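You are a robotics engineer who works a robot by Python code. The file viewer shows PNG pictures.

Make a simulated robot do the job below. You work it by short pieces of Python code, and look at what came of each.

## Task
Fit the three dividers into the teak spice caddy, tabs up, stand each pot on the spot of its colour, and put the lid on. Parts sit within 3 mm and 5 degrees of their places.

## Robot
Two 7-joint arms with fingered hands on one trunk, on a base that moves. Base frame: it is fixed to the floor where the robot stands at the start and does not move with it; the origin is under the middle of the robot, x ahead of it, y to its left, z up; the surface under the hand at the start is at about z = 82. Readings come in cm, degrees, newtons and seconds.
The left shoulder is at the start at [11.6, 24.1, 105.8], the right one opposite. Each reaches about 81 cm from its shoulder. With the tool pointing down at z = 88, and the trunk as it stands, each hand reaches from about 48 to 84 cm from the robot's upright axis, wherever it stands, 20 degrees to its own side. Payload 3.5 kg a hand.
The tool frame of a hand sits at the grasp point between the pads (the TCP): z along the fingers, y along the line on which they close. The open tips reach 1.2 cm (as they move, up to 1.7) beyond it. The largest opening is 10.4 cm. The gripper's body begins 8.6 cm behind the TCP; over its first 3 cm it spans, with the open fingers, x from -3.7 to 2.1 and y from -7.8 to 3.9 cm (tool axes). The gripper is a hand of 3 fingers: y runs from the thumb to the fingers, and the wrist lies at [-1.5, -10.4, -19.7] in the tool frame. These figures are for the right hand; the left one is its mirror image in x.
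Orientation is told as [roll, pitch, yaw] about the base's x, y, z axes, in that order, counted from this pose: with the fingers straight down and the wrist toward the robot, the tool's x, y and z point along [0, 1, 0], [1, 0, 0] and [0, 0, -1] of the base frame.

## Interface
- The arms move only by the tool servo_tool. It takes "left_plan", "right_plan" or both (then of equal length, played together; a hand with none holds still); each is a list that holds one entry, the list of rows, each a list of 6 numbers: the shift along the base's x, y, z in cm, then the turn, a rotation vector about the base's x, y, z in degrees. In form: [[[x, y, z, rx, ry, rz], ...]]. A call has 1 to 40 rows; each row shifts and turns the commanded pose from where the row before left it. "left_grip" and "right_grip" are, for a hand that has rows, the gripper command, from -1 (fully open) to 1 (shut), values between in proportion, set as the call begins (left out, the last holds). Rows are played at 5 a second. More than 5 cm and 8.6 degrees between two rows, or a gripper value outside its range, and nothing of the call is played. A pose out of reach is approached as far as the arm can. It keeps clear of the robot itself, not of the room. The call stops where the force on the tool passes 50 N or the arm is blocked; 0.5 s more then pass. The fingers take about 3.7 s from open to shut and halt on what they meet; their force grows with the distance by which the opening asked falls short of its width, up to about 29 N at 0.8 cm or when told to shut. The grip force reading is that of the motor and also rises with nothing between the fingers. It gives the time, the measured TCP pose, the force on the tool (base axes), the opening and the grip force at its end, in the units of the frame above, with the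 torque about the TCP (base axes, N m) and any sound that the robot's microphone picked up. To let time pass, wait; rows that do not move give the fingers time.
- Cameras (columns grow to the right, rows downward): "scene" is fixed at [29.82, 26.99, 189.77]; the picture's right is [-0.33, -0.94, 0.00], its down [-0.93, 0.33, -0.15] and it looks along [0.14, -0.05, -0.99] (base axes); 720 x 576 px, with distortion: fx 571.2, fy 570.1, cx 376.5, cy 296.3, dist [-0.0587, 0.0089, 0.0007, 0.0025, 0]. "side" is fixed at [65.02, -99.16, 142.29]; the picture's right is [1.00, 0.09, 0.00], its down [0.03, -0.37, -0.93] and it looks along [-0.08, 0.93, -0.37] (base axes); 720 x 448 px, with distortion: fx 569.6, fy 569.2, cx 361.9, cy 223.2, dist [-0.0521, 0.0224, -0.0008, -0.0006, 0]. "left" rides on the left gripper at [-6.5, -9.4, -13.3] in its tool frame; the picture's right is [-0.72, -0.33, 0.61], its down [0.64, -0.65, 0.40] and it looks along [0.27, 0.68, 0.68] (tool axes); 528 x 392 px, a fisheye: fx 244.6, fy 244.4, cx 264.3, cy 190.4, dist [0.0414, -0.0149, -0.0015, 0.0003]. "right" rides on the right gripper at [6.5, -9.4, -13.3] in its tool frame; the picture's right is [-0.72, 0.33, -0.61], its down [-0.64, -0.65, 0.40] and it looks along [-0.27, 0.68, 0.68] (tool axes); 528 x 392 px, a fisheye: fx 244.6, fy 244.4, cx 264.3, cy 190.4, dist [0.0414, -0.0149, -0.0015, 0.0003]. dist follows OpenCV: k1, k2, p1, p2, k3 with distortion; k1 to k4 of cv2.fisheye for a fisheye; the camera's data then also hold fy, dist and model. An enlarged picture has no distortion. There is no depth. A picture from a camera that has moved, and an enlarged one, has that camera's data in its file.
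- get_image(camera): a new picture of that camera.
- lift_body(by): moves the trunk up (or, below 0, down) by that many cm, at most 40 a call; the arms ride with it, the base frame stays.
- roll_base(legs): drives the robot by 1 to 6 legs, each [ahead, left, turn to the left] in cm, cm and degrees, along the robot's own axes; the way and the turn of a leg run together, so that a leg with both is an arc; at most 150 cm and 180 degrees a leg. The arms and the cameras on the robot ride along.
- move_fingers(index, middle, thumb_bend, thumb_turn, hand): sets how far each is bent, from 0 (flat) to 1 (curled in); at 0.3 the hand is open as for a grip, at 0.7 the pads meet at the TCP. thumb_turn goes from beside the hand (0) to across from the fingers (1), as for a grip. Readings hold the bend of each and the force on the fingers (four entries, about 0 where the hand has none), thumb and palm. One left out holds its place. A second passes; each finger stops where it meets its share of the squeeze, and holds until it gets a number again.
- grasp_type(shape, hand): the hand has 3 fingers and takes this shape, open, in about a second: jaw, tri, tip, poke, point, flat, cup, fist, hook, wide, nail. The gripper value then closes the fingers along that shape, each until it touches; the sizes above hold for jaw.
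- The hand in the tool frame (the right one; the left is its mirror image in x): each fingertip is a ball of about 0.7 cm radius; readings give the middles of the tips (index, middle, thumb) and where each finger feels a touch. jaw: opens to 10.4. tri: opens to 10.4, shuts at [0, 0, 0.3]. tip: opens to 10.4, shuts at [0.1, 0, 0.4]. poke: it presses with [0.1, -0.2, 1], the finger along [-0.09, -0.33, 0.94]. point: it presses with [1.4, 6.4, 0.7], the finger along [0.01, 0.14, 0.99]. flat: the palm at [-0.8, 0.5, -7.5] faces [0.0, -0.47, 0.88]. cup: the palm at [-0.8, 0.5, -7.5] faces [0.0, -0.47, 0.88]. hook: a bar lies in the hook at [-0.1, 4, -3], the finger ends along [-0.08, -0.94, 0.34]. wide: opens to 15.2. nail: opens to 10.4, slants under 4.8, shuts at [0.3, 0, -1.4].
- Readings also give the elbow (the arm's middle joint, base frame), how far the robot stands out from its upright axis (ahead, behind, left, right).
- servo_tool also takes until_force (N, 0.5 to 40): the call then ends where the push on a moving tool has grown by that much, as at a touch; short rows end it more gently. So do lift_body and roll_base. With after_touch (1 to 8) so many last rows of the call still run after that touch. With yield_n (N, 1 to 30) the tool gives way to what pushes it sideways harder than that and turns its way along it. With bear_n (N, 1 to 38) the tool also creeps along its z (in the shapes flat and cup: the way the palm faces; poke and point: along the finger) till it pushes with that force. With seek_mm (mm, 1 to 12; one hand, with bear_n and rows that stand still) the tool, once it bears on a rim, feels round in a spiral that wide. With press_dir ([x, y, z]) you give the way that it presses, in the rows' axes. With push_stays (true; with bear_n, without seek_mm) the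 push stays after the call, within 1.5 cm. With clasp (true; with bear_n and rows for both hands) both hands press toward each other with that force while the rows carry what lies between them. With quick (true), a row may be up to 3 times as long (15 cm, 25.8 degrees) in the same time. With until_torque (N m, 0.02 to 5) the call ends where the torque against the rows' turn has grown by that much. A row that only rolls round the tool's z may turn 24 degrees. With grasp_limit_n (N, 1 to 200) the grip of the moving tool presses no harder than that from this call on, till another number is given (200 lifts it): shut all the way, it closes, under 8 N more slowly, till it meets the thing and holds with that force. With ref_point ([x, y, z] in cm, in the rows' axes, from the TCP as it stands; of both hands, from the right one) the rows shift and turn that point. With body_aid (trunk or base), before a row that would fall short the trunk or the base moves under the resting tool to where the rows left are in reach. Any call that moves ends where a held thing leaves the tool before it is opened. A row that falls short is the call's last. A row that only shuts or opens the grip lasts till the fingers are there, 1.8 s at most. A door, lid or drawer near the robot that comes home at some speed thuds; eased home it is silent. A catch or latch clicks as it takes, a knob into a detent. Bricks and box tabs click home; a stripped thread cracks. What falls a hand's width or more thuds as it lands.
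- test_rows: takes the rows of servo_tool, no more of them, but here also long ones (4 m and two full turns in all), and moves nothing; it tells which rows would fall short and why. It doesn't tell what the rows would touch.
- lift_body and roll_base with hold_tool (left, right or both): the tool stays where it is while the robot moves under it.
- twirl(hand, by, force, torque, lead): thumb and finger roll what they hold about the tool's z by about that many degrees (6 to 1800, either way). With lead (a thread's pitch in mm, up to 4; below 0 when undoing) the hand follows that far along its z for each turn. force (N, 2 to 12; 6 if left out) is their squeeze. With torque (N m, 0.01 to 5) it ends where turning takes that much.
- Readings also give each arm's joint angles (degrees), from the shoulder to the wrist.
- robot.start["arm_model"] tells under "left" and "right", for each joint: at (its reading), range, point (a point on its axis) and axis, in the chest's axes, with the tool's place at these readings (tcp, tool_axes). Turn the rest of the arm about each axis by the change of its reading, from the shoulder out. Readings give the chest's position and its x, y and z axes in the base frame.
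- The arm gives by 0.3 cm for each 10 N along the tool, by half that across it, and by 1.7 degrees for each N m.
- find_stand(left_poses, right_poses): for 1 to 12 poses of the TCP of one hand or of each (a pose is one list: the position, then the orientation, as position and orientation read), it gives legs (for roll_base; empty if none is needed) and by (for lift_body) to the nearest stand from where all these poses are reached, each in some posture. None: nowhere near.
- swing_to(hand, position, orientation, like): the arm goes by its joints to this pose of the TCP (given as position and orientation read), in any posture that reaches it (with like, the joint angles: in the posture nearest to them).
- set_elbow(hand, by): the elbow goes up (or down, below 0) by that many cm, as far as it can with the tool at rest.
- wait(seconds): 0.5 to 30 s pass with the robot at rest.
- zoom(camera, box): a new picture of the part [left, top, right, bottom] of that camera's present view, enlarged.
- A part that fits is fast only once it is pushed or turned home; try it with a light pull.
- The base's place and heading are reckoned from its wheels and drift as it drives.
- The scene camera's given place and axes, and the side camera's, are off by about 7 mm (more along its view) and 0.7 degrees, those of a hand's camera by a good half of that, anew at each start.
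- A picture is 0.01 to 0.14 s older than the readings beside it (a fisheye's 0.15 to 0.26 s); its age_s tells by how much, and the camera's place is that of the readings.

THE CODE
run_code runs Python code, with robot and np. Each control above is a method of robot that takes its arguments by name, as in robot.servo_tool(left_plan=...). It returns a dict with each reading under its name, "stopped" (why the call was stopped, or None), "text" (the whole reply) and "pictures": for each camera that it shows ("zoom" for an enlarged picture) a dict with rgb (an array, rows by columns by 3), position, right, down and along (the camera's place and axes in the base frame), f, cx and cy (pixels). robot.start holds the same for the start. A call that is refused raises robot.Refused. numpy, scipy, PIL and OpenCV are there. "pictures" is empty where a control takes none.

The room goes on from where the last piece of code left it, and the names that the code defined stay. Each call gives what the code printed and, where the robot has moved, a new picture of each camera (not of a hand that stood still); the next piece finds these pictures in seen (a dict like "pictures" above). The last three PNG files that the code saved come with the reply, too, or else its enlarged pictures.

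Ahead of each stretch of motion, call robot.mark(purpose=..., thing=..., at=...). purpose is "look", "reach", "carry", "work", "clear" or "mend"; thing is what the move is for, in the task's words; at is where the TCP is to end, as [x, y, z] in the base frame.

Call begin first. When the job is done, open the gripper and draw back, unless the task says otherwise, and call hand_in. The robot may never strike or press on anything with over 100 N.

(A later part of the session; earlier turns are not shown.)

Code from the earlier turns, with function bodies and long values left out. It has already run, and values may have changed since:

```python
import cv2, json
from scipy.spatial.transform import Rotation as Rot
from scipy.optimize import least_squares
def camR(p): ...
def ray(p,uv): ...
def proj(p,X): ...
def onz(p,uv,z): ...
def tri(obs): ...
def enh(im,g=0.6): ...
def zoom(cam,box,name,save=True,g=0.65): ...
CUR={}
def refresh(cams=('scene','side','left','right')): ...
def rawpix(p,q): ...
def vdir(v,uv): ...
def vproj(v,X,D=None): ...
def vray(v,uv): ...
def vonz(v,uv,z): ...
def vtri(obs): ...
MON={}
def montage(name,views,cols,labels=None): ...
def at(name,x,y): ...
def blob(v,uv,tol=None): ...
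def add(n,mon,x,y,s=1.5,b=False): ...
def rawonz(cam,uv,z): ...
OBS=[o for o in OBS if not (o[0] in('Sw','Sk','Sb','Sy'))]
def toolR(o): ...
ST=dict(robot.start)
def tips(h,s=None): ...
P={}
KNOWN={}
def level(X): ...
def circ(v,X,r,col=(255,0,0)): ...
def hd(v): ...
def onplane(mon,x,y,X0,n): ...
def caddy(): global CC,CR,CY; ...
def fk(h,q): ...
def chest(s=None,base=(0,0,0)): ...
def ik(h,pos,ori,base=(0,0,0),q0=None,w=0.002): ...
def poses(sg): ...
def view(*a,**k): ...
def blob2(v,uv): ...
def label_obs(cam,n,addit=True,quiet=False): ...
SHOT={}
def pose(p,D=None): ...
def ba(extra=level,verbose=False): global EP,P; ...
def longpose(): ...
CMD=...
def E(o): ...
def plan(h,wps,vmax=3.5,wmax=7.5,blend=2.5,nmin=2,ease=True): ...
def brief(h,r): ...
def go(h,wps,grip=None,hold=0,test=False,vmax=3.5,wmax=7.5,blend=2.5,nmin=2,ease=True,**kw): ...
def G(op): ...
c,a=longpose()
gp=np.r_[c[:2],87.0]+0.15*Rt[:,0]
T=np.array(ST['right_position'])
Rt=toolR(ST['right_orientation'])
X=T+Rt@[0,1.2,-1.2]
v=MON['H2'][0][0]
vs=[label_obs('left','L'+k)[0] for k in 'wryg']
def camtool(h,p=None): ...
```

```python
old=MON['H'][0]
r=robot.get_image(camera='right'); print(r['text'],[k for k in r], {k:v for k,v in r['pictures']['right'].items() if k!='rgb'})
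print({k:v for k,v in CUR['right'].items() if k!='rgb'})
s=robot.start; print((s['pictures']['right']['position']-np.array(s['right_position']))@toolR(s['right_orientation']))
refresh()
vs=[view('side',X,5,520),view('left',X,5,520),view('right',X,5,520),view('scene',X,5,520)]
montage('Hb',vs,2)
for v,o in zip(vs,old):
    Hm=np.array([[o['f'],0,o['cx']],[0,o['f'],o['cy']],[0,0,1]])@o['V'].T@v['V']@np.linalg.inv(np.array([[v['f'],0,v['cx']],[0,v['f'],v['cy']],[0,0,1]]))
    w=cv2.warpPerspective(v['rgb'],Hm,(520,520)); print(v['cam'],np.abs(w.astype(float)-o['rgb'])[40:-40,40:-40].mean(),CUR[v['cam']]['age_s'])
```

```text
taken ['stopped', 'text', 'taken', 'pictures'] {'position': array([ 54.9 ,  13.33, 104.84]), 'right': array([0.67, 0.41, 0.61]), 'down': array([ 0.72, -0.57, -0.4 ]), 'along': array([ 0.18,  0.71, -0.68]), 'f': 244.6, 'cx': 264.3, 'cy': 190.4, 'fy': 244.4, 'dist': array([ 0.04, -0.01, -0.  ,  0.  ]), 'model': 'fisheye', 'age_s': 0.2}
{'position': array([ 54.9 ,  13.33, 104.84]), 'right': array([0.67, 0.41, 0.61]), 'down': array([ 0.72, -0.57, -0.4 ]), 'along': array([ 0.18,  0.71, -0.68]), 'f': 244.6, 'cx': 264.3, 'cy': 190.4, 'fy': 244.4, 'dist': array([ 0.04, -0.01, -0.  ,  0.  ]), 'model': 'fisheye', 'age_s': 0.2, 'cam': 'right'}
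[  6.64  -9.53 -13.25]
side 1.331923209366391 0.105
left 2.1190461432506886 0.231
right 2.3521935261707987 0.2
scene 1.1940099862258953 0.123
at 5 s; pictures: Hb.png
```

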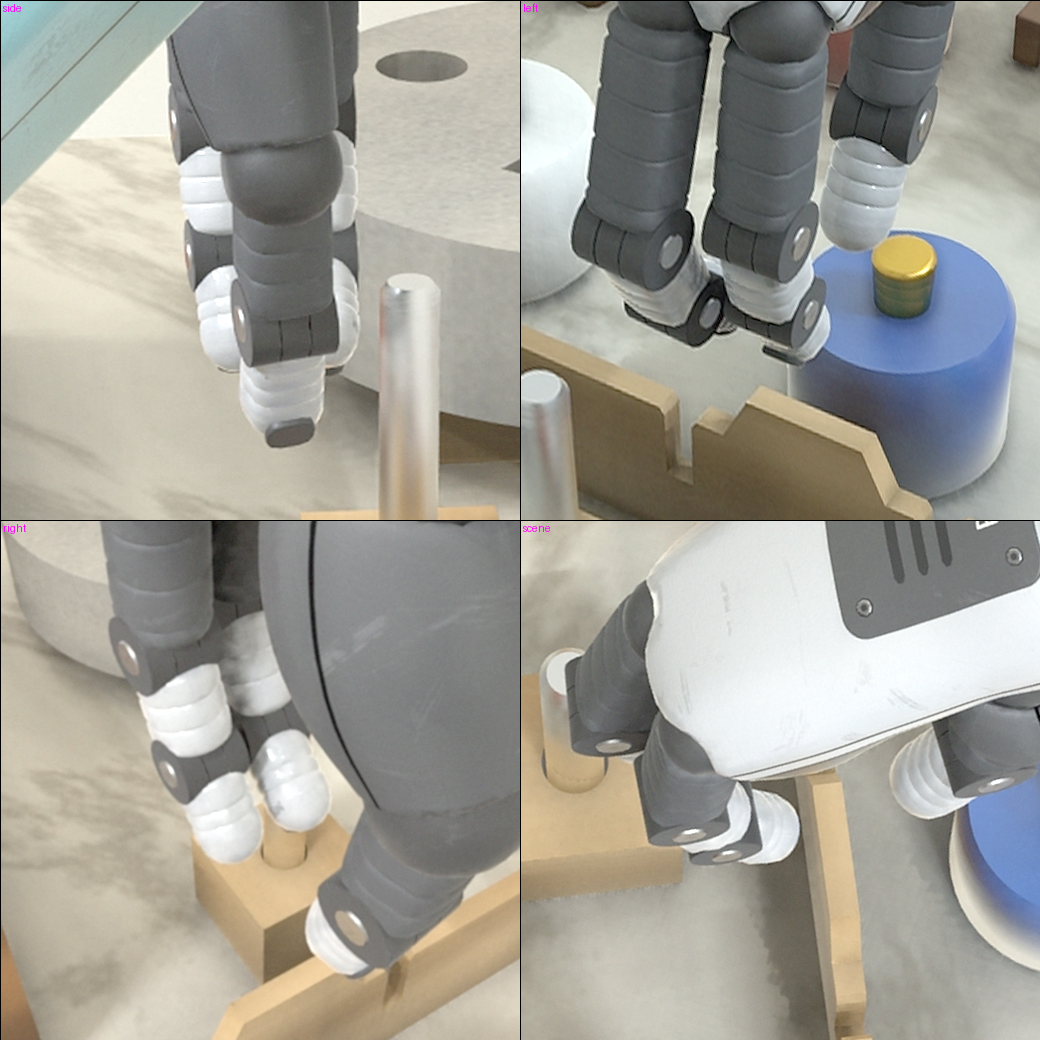

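```python
OBS=[o for o in OBS if not (o[1]['t']==5.3)]
SHOT={k:v for k,v in SHOT.items() if k[1]!=5.3}
ba()
r=go('right',[([60.08,23.62,86.8],97.25)],vmax=1.8,hold=2)
refresh()
T=np.array(ST['right_position']); Rt=toolR(ST['right_orientation']); X=T+Rt@[0,0.8,-1.0]
print(camtool('right')[0])
vs=[view('side',X,5,520),view('left',X,5,520),view('right',X,5,520),view('scene',X,5,520)]
montage('H',vs,2)
for v in vs: print(v['cam'],vproj(v,tips('right')).round(0).tolist())
v=view('right',np.r_[c[:2],85.5],13,1100,aspect=.7); montage('H2',[v],1)
for n in('Lnp','Lnm','Lfp','Lfm','Kblue','cFR','iFR'): print(n,vproj(v,P[n]))
vs=[label_obs('right','L'+k)[0] for k in 'wrybkg']+[label_obs('left','L'+k)[0] for k in 'wryg']
```

```text
scene [ 0.38 -0.26  0.45  0.5   0.51  0.03] +- [0.17 0.18 0.18 0.1  0.09 0.09]
side [ 0.24 -0.03  0.68  0.02  0.23 -0.23] +- [0.2  0.1  0.32 0.03 0.08 0.05]
left [-0.26  0.11 -0.39 -0.16 -0.12 -0.31] +- [0.07 0.06 0.07 0.08 0.09 0.08]
right [ 0.24 -0.24  0.11 -0.12  0.17 -0.29] +- [0.07 0.06 0.07 0.09 0.09 0.08]
EP [-0.03  0.21  0.07] [0.06 0.09 0.06]
 shot ('left', 0.0) [-0.01  0.01 -0.02  0.05  0.02 -0.05]
 shot ('left', 2.0) [-0.01 -0.02  0.02 -0.05 -0.04  0.04]
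 shot ('right', 0.0) [ 0.02 -0.02  0.01  0.01  0.04  0.01]
 shot ('right', 2.0) [-0.03  0.03 -0.01 -0.03 -0.04 -0.02]
rms 0.5410529209978147
Kblue [61.62 18.44 87.47] [0.05 0.08 0.08]
Lr [52.35 36.8  89.85] [0.04 0.06 0.08]
caddy [45.79 35.68 89.84] [45.79 35.7  89.85] 9.507413501564091 [9.5  9.46 9.48 9.53 9.54 9.52 9.5  9.54 9.49]
t 6.7 stopped: None | pos [60.1, 23.71, 86.77] ori [0.0, 0.0, 97.2] F [0.2, 0.0, 1.0] T [-0.01, 0.02, 0.04] gap 1.83 gf 0.1
   tips [[0.63, 1.62, 0.35], [-1.11, 1.58, 0.45], [-0.01, -1.76, 0.31]] ff [0.1, 0.0, 0.1, 0.1, 0.0, 0.1] q [89.1, 14.5, -60.8, 75.0, 92.4, -81.4, -42.5] elbow [44.24, -6.09, 98.64]
   extra {'left_mean force': [0.67, 0.41, -0.06], 'right_mean force': [0.37, 0.0, -0.29], "right joints allow a turn about the tool's z of": [200.0, -50.0]}
   cmd [60.08 23.62 86.8 ] [ 0.    0.   97.25]
[  6.53  -9.46 -13.29]
side [[224.0, 308.0], [314.0, 310.0], [272.0, 377.0]]
left [[266.0, 347.0], [191.0, 315.0], [325.0, 227.0]]
right [[213.0, 293.0], [284.0, 264.0], [335.0, 392.0]]
scene [[221.0, 315.0], [212.0, 231.0], [389.0, 263.0]]
Lnp [132.38 601.53]
Lnm [142.07 627.27]
Lfp [822.34 206.55]
Lfm [838.04 218.09]
Kblue [747.78 485.82]
cFR [220.51 254.45]
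iFR [126.81 246.81]
right Lw shift mm [-0.5  -2.05] iou 0.94 True
right Lr shift mm [-0.34 -1.91] iou 0.94 True
right Ly shift mm [-0.37 -1.98] iou 0.96 True
right Lb shift mm [ 1.26 -1.56] iou 0.94 True
right Lk shift mm [ 1.03 -1.69] iou 0.92 True
right Lg shift mm [ 0.82 -1.73] iou 0.94 True
left Lw shift mm [ 1.2  -0.99] iou 0.96 True
left Lr shift mm [ 1.24 -0.95] iou 0.98 True
left Ly shift mm [ 1.22 -0.59] iou 0.97 True
left Lg shift mm [ 0.35 -1.22] iou 0.98 True
at 7 s; pictures: scene, right, side, H.png, H2.png
```

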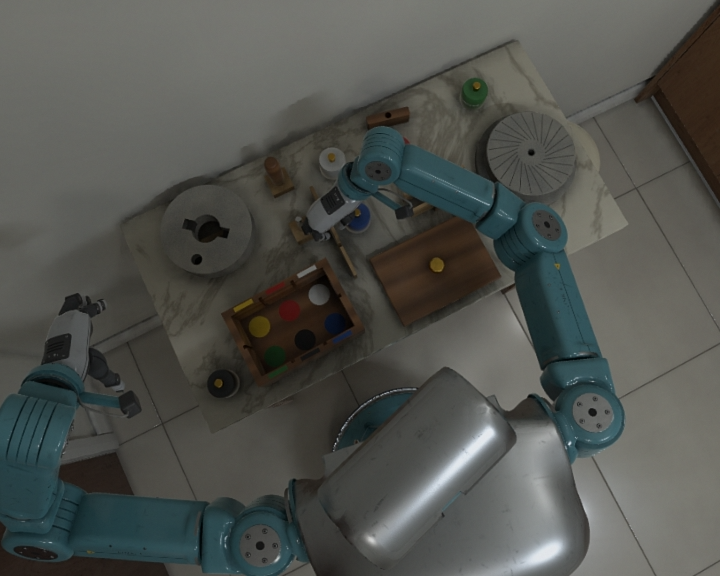

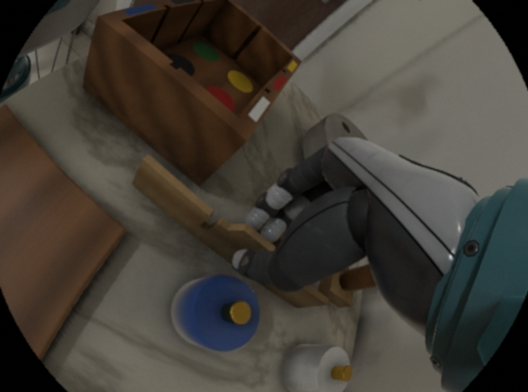

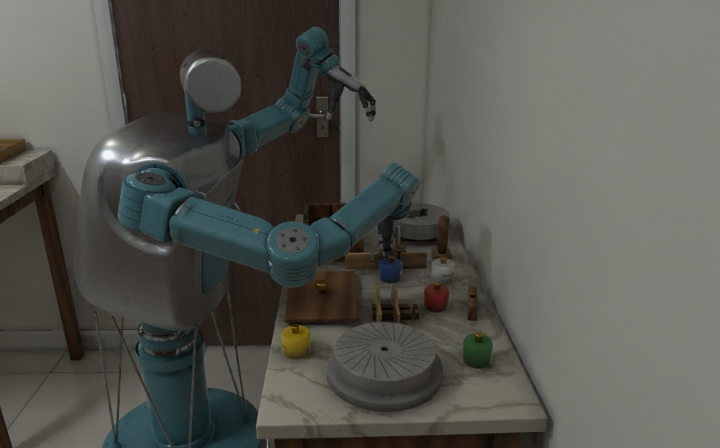

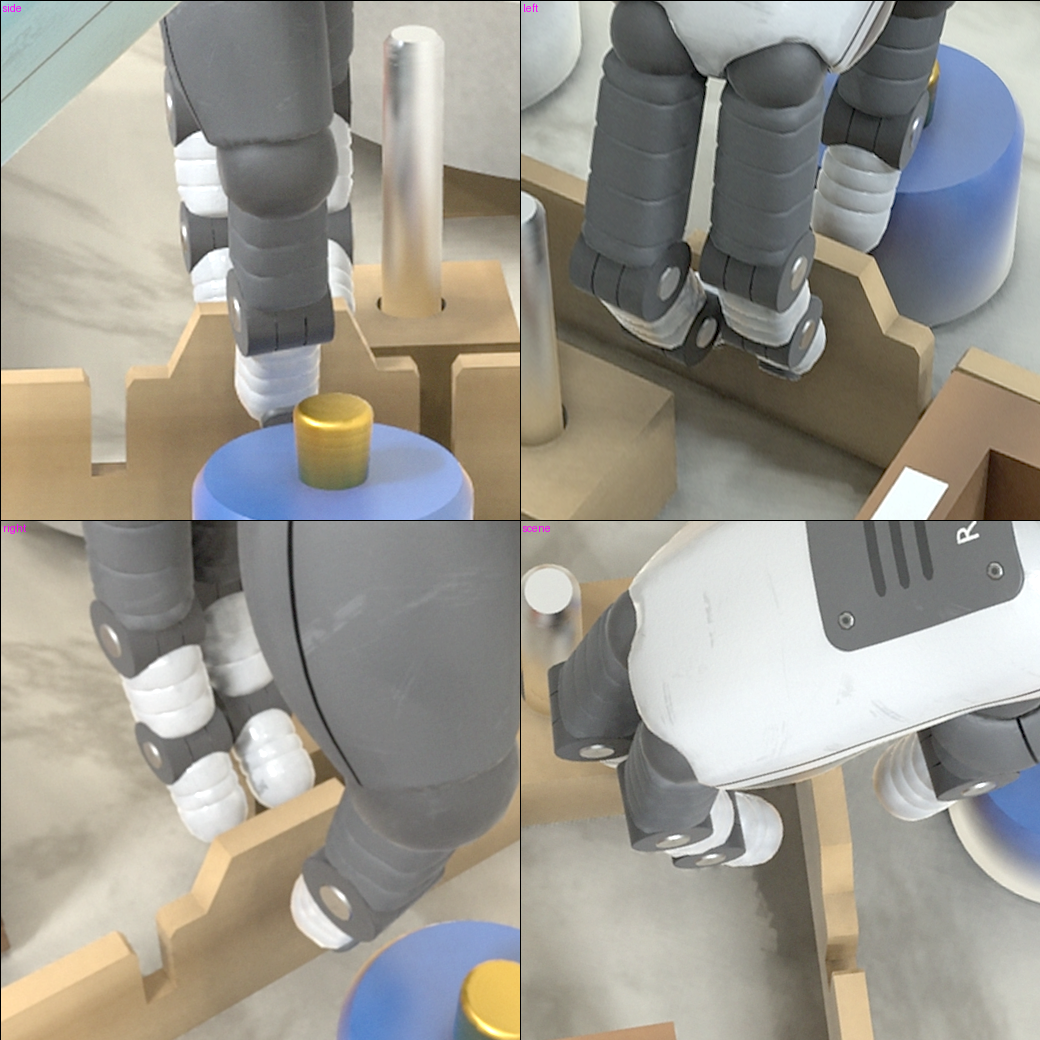

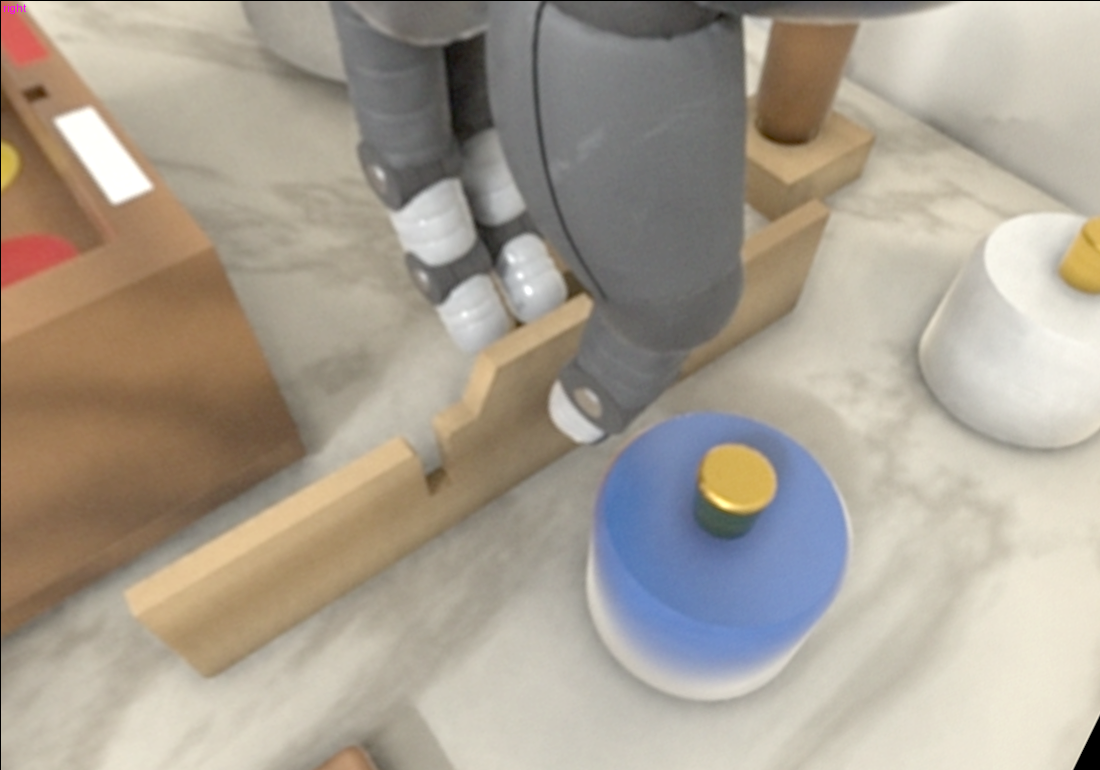

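```python
for n,pts in {'p6iP':[(799,273),(109,641),(673,841),(171,103)],'p6iD':[(808,341),(150,751),(709,860),(186,238)],'p6t':[(915,129),(335,903),(979,789),(238,313)],'p6mP':[(669,283),(597,751)],'peg':[(413,36),(548,590)]}.items():
    for x,y in pts: add(n,'H',x,y,2.5)
for n,x,y in [('Lnp',125,594),('Lnm',134,619),('Lfp',816,199),('Lfm',830,211),('Kblue',738,478),('cFR',215,247),('iFR',121,240)]: add(n,'H2',x,y,2.5)
OBS_t2=[o for o in OBS if o[1]['t']==2.0 and (o[1]['cam'] in('left','right') or o[0] in KNOWN)]
OBS=[o for o in OBS if not(o[1]['t']==2.0 and (o[1]['cam'] in('left','right') or o[0] in KNOWN))]
ba()
for n in('p6iP','p6iD','p6t','p6mP','peg'): print(n,(P[n]-T)@Rt)
print(longpose(),(longpose()[0]-T)@Rt)
print('index ball',(vtri([at('H',750,832),at('H',215,808)])[0]-T)@Rt,'thumb ball',(vtri([at('H',908,787),at('H',277,386),at('H',848,218)])[0]-T)@Rt)
```

```text
scene [ 0.15 -0.31  0.7   0.42  0.58  0.09] +- [0.17 0.18 0.14 0.09 0.09 0.1 ]
side [-0.03 -0.11  1.34  0.05  0.3  -0.2 ] +- [0.23 0.1  0.21 0.03 0.09 0.05]
left [-0.29  0.15 -0.31 -0.12 -0.09 -0.28] +- [0.07 0.06 0.08 0.09 0.1  0.08]
right [ 0.22 -0.26  0.1  -0.16  0.08 -0.24] +- [0.06 0.05 0.07 0.08 0.08 0.08]
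EP [-0.1   0.3   0.03] [0.07 0.09 0.07]
 shot ('left', 0.0) [-0.01 -0.01 -0.02  0.04  0.03 -0.05]
 shot ('left', 6.7) [-0.01  0.03  0.02 -0.05 -0.05  0.03]
 shot ('right', 0.0) [-0.   -0.02  0.04  0.04  0.03  0.01]
 shot ('right', 6.7) [-0.01  0.01 -0.03 -0.04 -0.05 -0.02]
rms 0.6265083539260217
Kblue [61.47 18.56 87.58] [0.06 0.06 0.08]
Lr [52.27 36.87 89.96] [0.05 0.05 0.07]
caddy [45.74 35.76 89.94] [45.73 35.78 89.96] 9.430825709493151 [9.43 9.38 9.43 9.45 9.46 9.45 9.41 9.44 9.41]
p6iP [ 1.7   3.19 -3.46]
p6iD [ 1.48  2.5  -0.95]
p6t [ 0.88 -2.79 -1.71]
p6mP [-0.26  4.39 -3.23]
peg [-3.24  4.95 -4.01]
(array([60.14, 23.71, 86.02]), np.float64(7.212497304254025)) [-0.04 -0.    0.75]
index ball [0.66 1.55 0.24] thumb ball [ 0.05 -1.68  0.3 ]
at 7 s; pictures: none, as the robot has not moved
```

```python
r=go('right',None,grip=1,hold=2)
refresh()
vs=[view('side',X,5,520),view('left',X,5,520),view('right',X,5,520),view('scene',X,5,520)]
montage('H',vs,2)
# divider model: u along length, n normal, w up from the bottom edge
def divider(kind):
    L=9.62 if kind=='long' else 6.44
    if kind=='long':
        half=[(0,0),(L-.13,0),(L,.15),(L,4),(3.64,4),(3.5,3.83),(3.5,2),(2.82,2),(2.82,3.83),(2.68,4),(2,4),(1.4,5.3),(0,5.3)]
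    else:
        half=[(0,2),(.34,2),(.34,.16),(.48,0),(L-.13,0),(L,.15),(L,4),(2,4),(1.4,5.3),(0,5.3)]
    return np.array(half[1:-1]+[(-u,w) for u,w in half[-2:0:-1]]),0.295
def prism_edges(prof,ht,o):
    """visible edges (a,b,silhouette) of an extruded profile (CCW in u,w) seen from o (object frame)"""
    n=len(prof); s=1 if o[1]>0 else -1; face=abs(o[1])>ht; E_=[]
    vis=[]
    for i in range(n):
        a,b=prof[i],prof[(i+1)%n]; d=b-a; nn=np.array([d[1],-d[0]]); vis.append(nn@(o[[0,2]]-a)>0)
    for i in range(n):
        a,b=prof[i],prof[(i+1)%n]
        if face or vis[i]: E_.append(([a[0],s*ht,a[1]],[b[0],s*ht,b[1]],not(face and vis[i])))
        if vis[i]: E_.append(([a[0],-s*ht,a[1]],[b[0],-s*ht,b[1]],True))
        if vis[i] or vis[i-1]: E_.append(([a[0],-ht,a[1]],[a[0],ht,a[1]],vis[i]!=vis[i-1]))
    return [(np.array(a),np.array(b),k) for a,b,k in E_]
def line(v,a,b,col):
    p=vproj(v,np.array([a,b]))
    if np.abs(p).max()<20000: cv2.line(v['disp'],tuple(int(16*x) for x in p[0]),tuple(int(16*x) for x in p[1]),col,1,cv2.LINE_AA,4)
def draw_div(v,kind,t,R,col=(255,0,0)):
    prof,ht=divider(kind)
    for a,b,k in prism_edges(prof,ht,(pose(v)[0]-t)@R): line(v,t+R@a,t+R@b,col)
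c,a=longpose(); t=np.r_[c[:2],c[2]-4]; R=E(a).as_matrix()
vs=[view('right',np.r_[c[:2],85],11,1000,aspect=.33,up=list(R@[0,.5,1])),view('side',np.r_[c[:2],84.7],11,1000,aspect=.33),view('scene',np.r_[c[:2],85],11,1000,up=[0,1,0],aspect=.33)]
for v in vs: draw_div(v,'long',t,R)
montage('LD',vs,1)
```

```text
t 8.1 stopped: None | pos [60.1, 23.71, 86.78] ori [0.0, 0.0, 97.2] F [-0.8, 0.0, -0.3] T [0.0, -0.02, -0.02] gap 0.08 gf 28.9
   tips [[0.6, 0.6, 0.42], [-1.18, 0.61, 0.4], [0.04, -0.9, 0.26]] ff [17.0, 10.1, 0.0, 0.0, 27.2, 0.0] q [89.2, 14.5, -60.8, 75.0, 92.4, -81.4, -42.5] elbow [44.53, -6.06, 98.63]
   extra {'left_mean force': [0.14, 0.05, -0.04], 'right_mean force': [0.15, 0.09, 0.15], 'right_touch': [[0.73, 0.26, 0.5], [-1.07, 0.2, 0.41], [-0.03, -0.36, 0.19]], "right joints allow a turn about the tool's z of": [200.0, -50.0]}
   cmd [60.08 23.62 86.8 ] [ 0.    0.   97.25]
at 8 s; pictures: scene, right, side, H.png, LD.png
```

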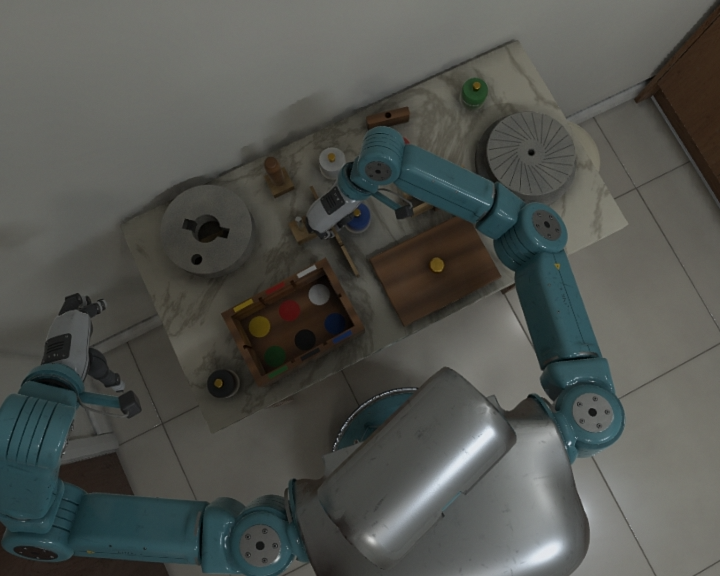

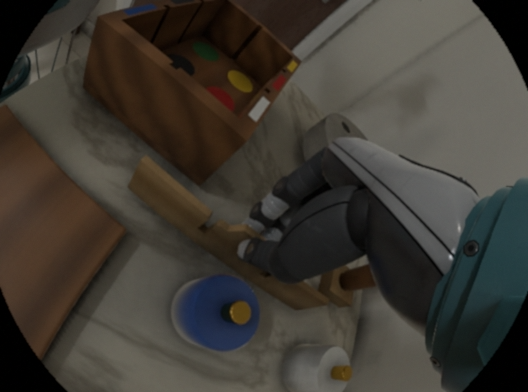

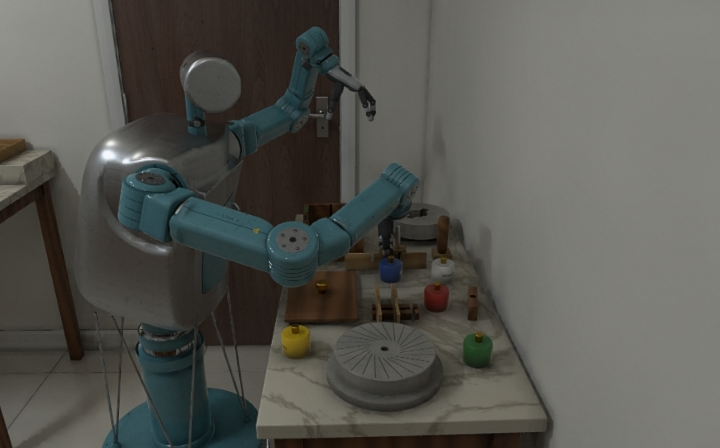

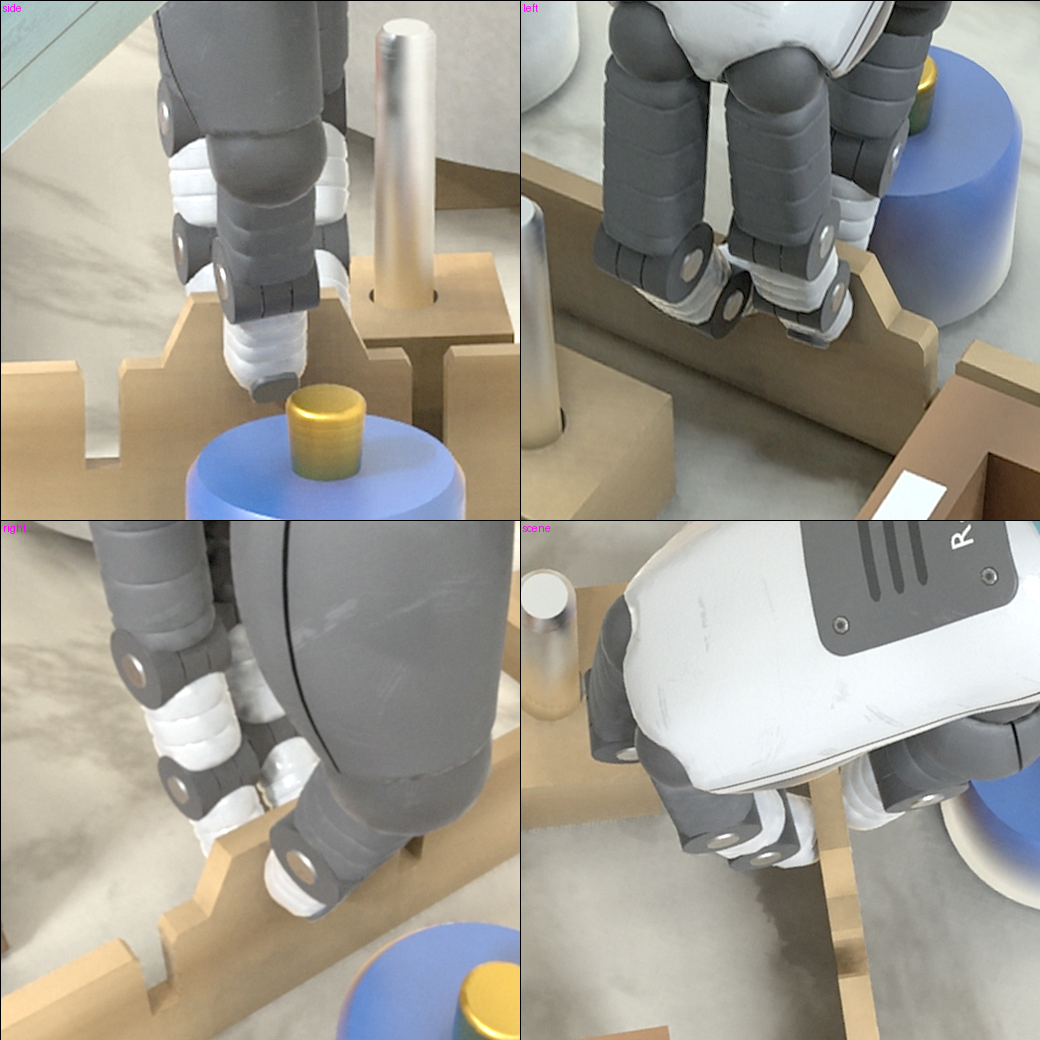

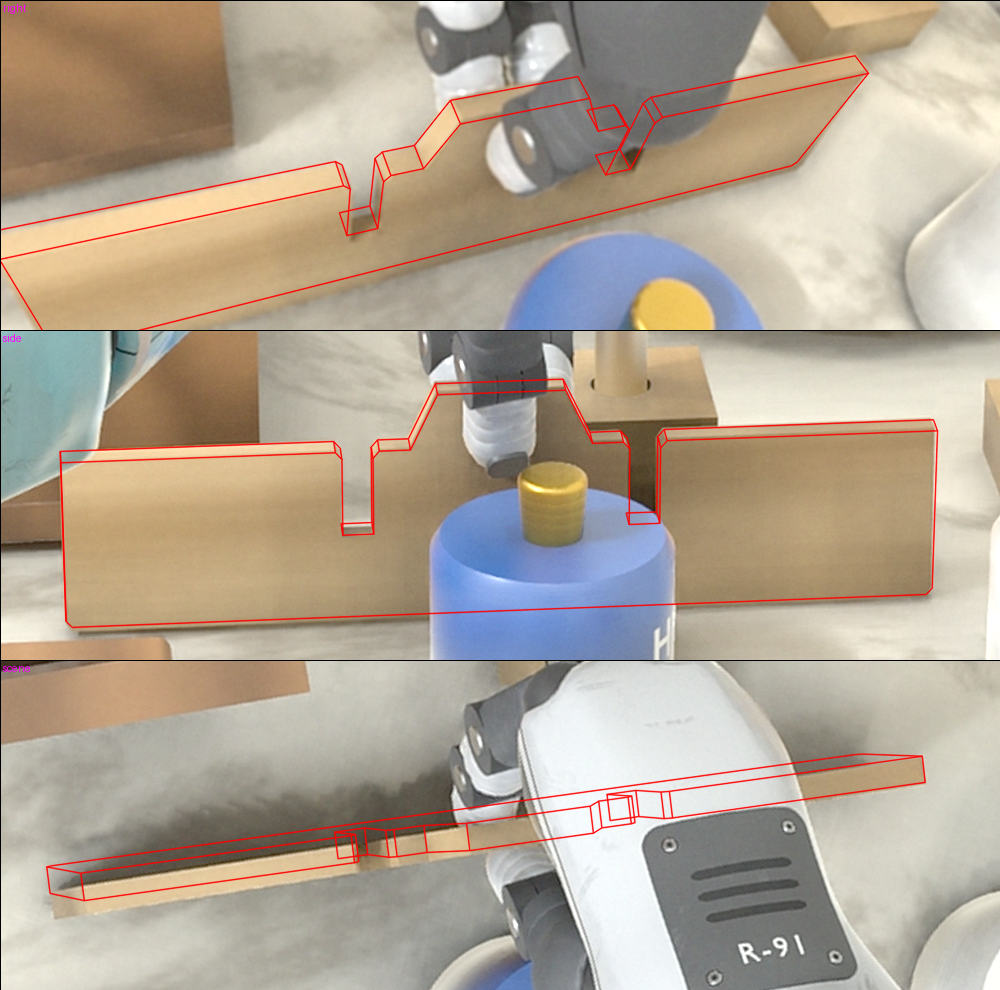

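```python
from matplotlib.path import Path as MPath
```

```text
Traceback (most recent call last):
  File "code22", line 2, in <module>
    from matplotlib.path import Path as MPath
ModuleNotFoundError: No module named 'matplotlib'
at 8 s; pictures: none, as the robot has not moved
```

```python
def inpoly(prof,pts):
    c=(prof*1000).astype(np.float32); return np.array([cv2.pointPolygonTest(c,(float(p[0]*1000),float(p[1]*1000)),True)/1000 for p in pts])
def samples(kind,o,step=0.15):
    prof,ht=divider(kind); Xs=[];Ds=[];Ks=[]
    for a,b,k in prism_edges(prof,ht,o):
        L=np.linalg.norm(b-a)
        if L<0.4: continue
        for s in np.linspace(0.14,L-0.14,max(2,int((L-0.28)/step)+1)): Xs.append(a+(b-a)*s/L); Ds.append((b-a)/L); Ks.append(k)
    Xs=np.array(Xs);Ds=np.array(Ds);Ks=np.array(Ks); ok=np.ones(len(Xs),bool); d=o-Xs; d/=np.linalg.norm(d,axis=1)[:,None]
    for s in (0.15,0.4,0.8,1.3,2,3):
        Y=Xs+d*s; m=np.abs(Y[:,1])<ht-0.005
        if m.any(): ok[np.nonzero(m)[0][inpoly(prof,Y[m][:,[0,2]])>0.01]]=False
    return Xs[ok],Ds[ok],Ks[ok]
def findedges(v,Xw,Dw,k,minmag=1.0,wood=True):
    if 'fl' not in v: v['fl']=cv2.GaussianBlur(v['rgb'].astype(np.float32),(0,0),1.0)
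    p=np.atleast_2d(vproj(v,Xw)); tg=np.atleast_2d(vproj(v,Xw+0.05*Dw))-p; ln=np.linalg.norm(tg,axis=1); tg/=ln[:,None]; nn=np.c_[-tg[:,1],tg[:,0]]
    s=np.arange(-k-4,k+4.01,0.5); prof=0
    for a in(-2,-1,0,1,2):
        q=p[:,None]+s[None,:,None]*nn[:,None]+a*tg[:,None]
        prof=prof+cv2.remap(v['fl'],q[...,0].astype(np.float32),q[...,1].astype(np.float32),cv2.INTER_LINEAR)/5
    g=np.linalg.norm(prof[:,2:]-prof[:,:-2],axis=2); ss=s[1:-1]
    pk=np.zeros_like(g,bool); pk[:,1:-1]=(g[:,1:-1]>=g[:,2:])&(g[:,1:-1]>g[:,:-2]); pk[:,np.abs(ss)>k]=False
    sc=np.where(pk,np.sqrt(g)*np.exp(-0.5*(ss/(0.8*k))**2),0); j=np.clip(sc.argmax(1),1,len(ss)-2); i=np.arange(len(p))
    a,b,c_=g[i,j-1],g[i,j],g[i,j+1]; off=ss[j]+0.5*0.5*(a-c_)/np.minimum(a-2*b+c_,-1e-6)
    H,W=v['rgb'].shape[:2]; ok=(sc.max(1)>0)&(b>minmag)&(p[:,0]>k+5)&(p[:,0]<W-k-5)&(p[:,1]>k+5)&(p[:,1]<H-k-5)&(prof.sum(2).min(1)>3)
    if wood:
        def w(c): return (c[:,0]>1.45*c[:,2])&(c[:,1]>0.62*c[:,0])&(c[:,0]>1.08*c[:,1])
        ok&=w(prof[i,np.clip(j+1-6,0,len(s)-1)])|w(prof[i,np.clip(j+1+6,0,len(s)-1)])
    return p+off[:,None]*nn,nn,ok
def fit_div(views,kind,t,R,sched=(0.4,0.3,0.2,0.12,0.08,0.06),prior=None,filt=None):
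    t=np.array(t,float); R=np.array(R); t0=t.copy(); R0_=R.copy()
    for rad in sched:
        M=[]
        for v in views:
            o=pose(v)[0]; Xs,Ds,Ks=samples(kind,(o-t)@R); ppc=v['f']/np.linalg.norm(t+2.5*R[:,2]-o)
            q,nn,ok=findedges(v,t+Xs@R.T,Ds@R.T,max(2.5,rad*ppc))
            if filt: ok&=filt(v,t+Xs@R.T,Xs)
            M.append((v,Xs[ok],q[ok],nn[ok],ppc))
        def f(x):
            Rn=cv2.Rodrigues(np.radians(x[3:]))[0]@R; tn=t+x[:3]
            r=[((np.atleast_2d(vproj(v,tn+Xs@Rn.T))-q)*nn).sum(1)/ppc for v,Xs,q,nn,ppc in M if len(Xs)]
            return np.r_[np.concatenate(r),x*1e-3]
        s=least_squares(f,np.zeros(6),loss='cauchy',f_scale=max(0.012,rad/6))
        R=cv2.Rodrigues(np.radians(s.x[3:]))[0]@R; t=t+s.x[:3]
    for v,Xs,q,nn,ppc in M:
        if not len(Xs): print('  ',v['cam'],'no edges'); continue
        e=((np.atleast_2d(vproj(v,t+Xs@R.T))-q)*nn).sum(1)/ppc
        print('  ',v['cam'],len(e),'med mm %.2f'%(10*np.median(np.abs(e))),end=';')
        for p,ee in zip(q,e): cv2.circle(v['disp'],(int(p[0]*16),int(p[1]*16)),14,(0,160,0) if abs(ee)<0.03 else (255,0,0),-1,cv2.LINE_AA,4)
    print()
    return t,R
def reg(cam,keys='wrybkg'):
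    key=(cam,ST['time_s']); SHOT.pop(key,None); ob=[]
    for k in keys:
        n0=len(OBS); 
        try: v,ok=label_obs(cam,'L'+k,quiet=True)
        except Exception as ex: ok=False
        if ok: ob.append(OBS.pop())
    def f(x):
        SHOT[key]=x; return np.r_[np.ravel([(vproj(v,P[n])-uv)/0.4 for n,v,uv,s in ob]),x/[.1,.1,.1,.15,.15,.15]]
    s=least_squares(f,np.zeros(6),loss='soft_l1',f_scale=2); SHOT[key]=s.x; REG[key]=ob
    print('reg',cam,len(ob),s.x,'res px',f(s.x)[:-6]*0.4)
REG={}
def eul(R): return Rot.from_matrix(R).as_euler('xyz',degrees=True)
reg('right'); reg('left','wryg')
cc=np.r_[c[:2],84.7]
vs=[view('right',cc,14,1100,aspect=.4,up=list(R@[0,.5,1])),view('side',cc,11,1100,aspect=.4),view('scene',cc,11,1100,up=[0,1,0],aspect=.4)]
t1,R1=fit_div(vs,'long',t+[0,-.2,0],E(a+1.3).as_matrix())
print(t1,eul(R1)); montage('LD',vs,1)
T=np.array(ST['right_position']); Rt=toolR(ST['right_orientation']); print('in hand',(t1-T)@Rt)
```

```text
right Lw shift mm [ 0.15 -0.51] iou 0.96 True
right Lr shift mm [ 0.22 -0.42] iou 0.95 True
right Ly shift mm [ 0.05 -0.49] iou 0.95 True
right Lb shift mm [ 0.45 -0.32] iou 0.95 True
right Lk shift mm [ 0.4  -0.46] iou 0.93 True
right Lg shift mm [ 0.28 -0.5 ] iou 0.95 True
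reg right 6 [-0.05  0.01 -0.04 -0.07  0.   -0.01] res px [ 0.09  0.11 -0.27 -0.15  0.18  0.    0.   -0.12 -0.1   0.12  0.07  0.04]
left Lw shift mm [ 0.5  -0.75] iou 0.97 True
left Lr shift mm [ 0.56 -0.7 ] iou 0.97 True
left Ly shift mm [ 0.64 -0.49] iou 0.98 True
left Lg shift mm [-0.03 -0.76] iou 0.96 True
reg left 4 [-0.02  0.02  0.01 -0.06 -0.05  0.04] res px [-0.01  0.02 -0.04  0.12 -0.01 -0.15  0.07 -0.03]
   right 403 med mm 0.11;   side 459 med mm 0.07;   scene 239 med mm 0.11;
[60.15 23.29 82.13] [-4.05  0.23  7.96]
in hand [ 0.   -0.42  4.65]
at 8 s; pictures: LD.png
```

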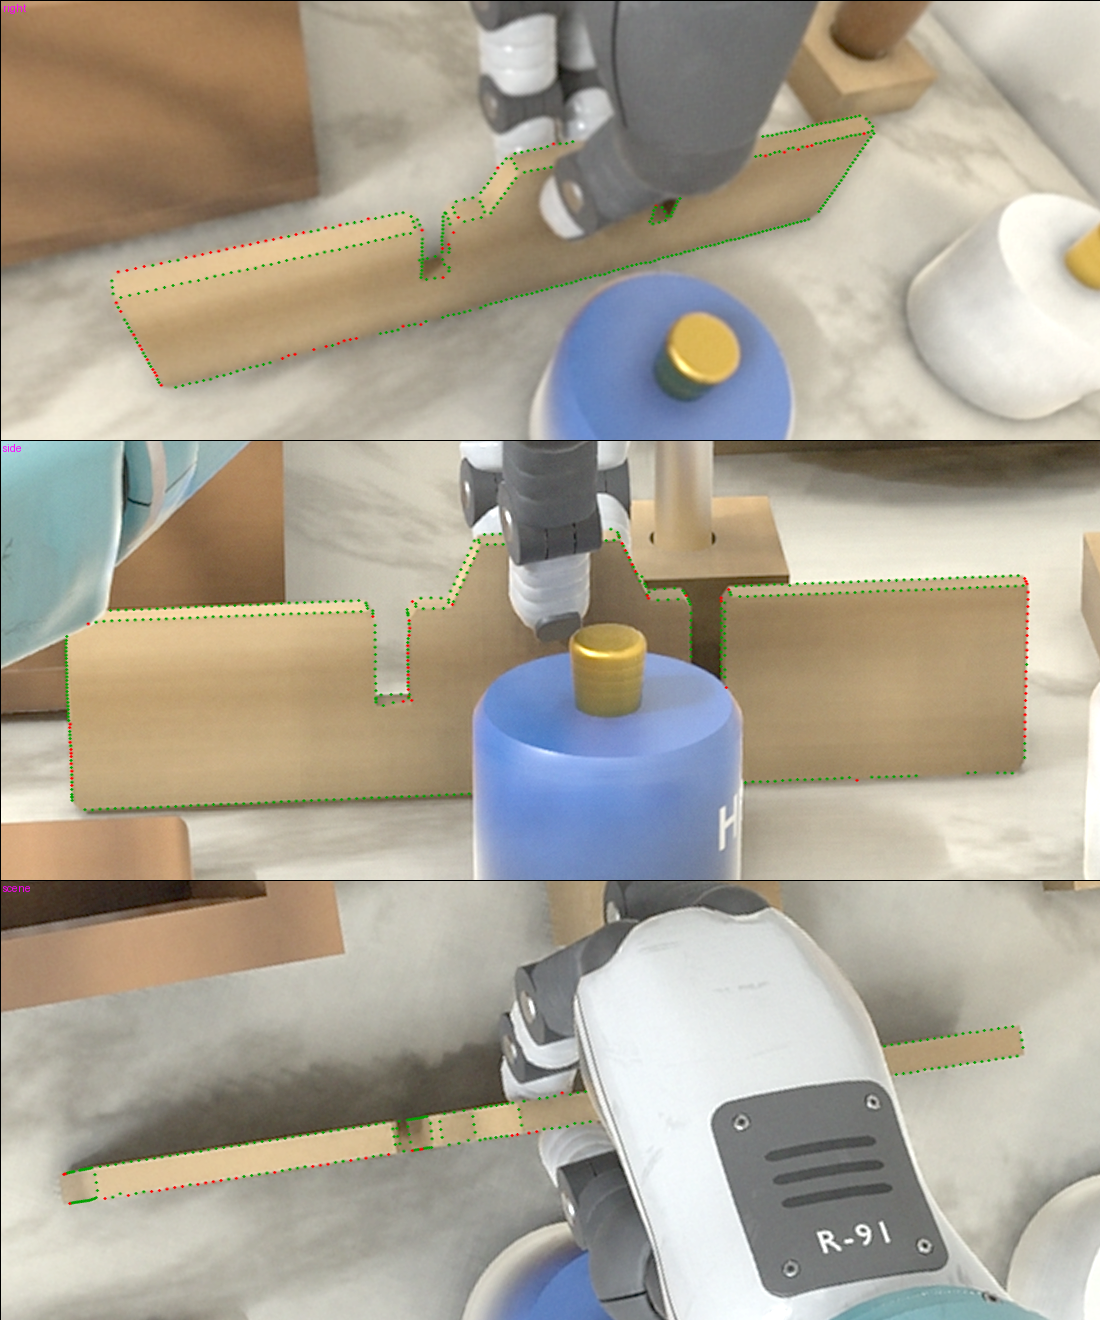

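```python
def retarget(h,t_now,R_now,t_goal,R_goal):
    """commanded pose that brings the held thing from its measured pose to the goal"""
    dR=R_goal@R_now.T; p,r=CMD[h]
    return t_goal+dR@(p-t_now), Rot.from_matrix(dR)*r
Rg=E(CY-90).as_matrix(); tg=np.r_[CC[:2],CC[2]+0.8]
p,rr=retarget('right',t1,R1,tg,Rg); print(p,rr.as_euler('xyz',degrees=True))
p0,r0=CMD['right']
wps=[([p0[0],p0[1],97.8],r0),([p[0],p[1],97.8],rr),(p,rr)]
rows,_=plan('right',wps); tx=robot.test_rows(right_plan=[rows])['text']; print(len(rows),tx)
if 'every row is in reach' in tx:
    robot.mark(purpose='carry',thing='long divider',at=[float(p[0]),float(p[1]),88.0])
    r=go('right',wps,hold=2)
    refresh()
    cc=tg+[0,0,1.5]
    vs=[view('right',cc,14,560,aspect=.8),view('left',cc,11,560,aspect=.8),view('side',cc,9,560,aspect=.8),view('scene',cc,12,560,aspect=.8)]
    for v in vs: draw_div(v,'long',tg,Rg)
    montage('LD',vs,2)
```

```text
[45.74 35.81 95.42] [-0.18 -4.05  8.72]
17 every row is in reach
right fingertips at the last pose, as now bent (base frame): [[46.2, 36.5, 95.1], [46.5, 34.7, 95.1], [44.8, 35.6, 95.2]]
t 12.4 stopped: None | pos [45.78, 35.75, 95.48] ori [-0.4, -3.9, 8.6] F [0.8, 0.5, 0.5] T [0.02, -0.04, 0.03] gap 0.05 gf 28.7
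   tips [[0.6, 0.6, 0.42], [-1.18, 0.61, 0.4], [0.04, -0.9, 0.26]] ff [17.1, 10.0, 0.1, 0.0, 27.1, 0.1] q [123.2, -8.3, -84.8, 106.3, 67.9, -99.0, 103.7] elbow [43.5, 6.14, 114.68]
   extra {'left_mean force': [-0.01, -0.2, -0.43], 'right_mean force': [0.17, 0.18, -0.04], 'right_touch': [[0.65, 0.3, 0.4], [-1.04, 0.16, 0.43], [0.0, -0.33, 0.26]], "right joints allow a turn about the tool's z of": [50.0, -170.0]}
   cmd [45.74 35.81 95.42] [-0.18 -4.05  8.72]
at 12 s; pictures: scene, right, side, LD.png
```

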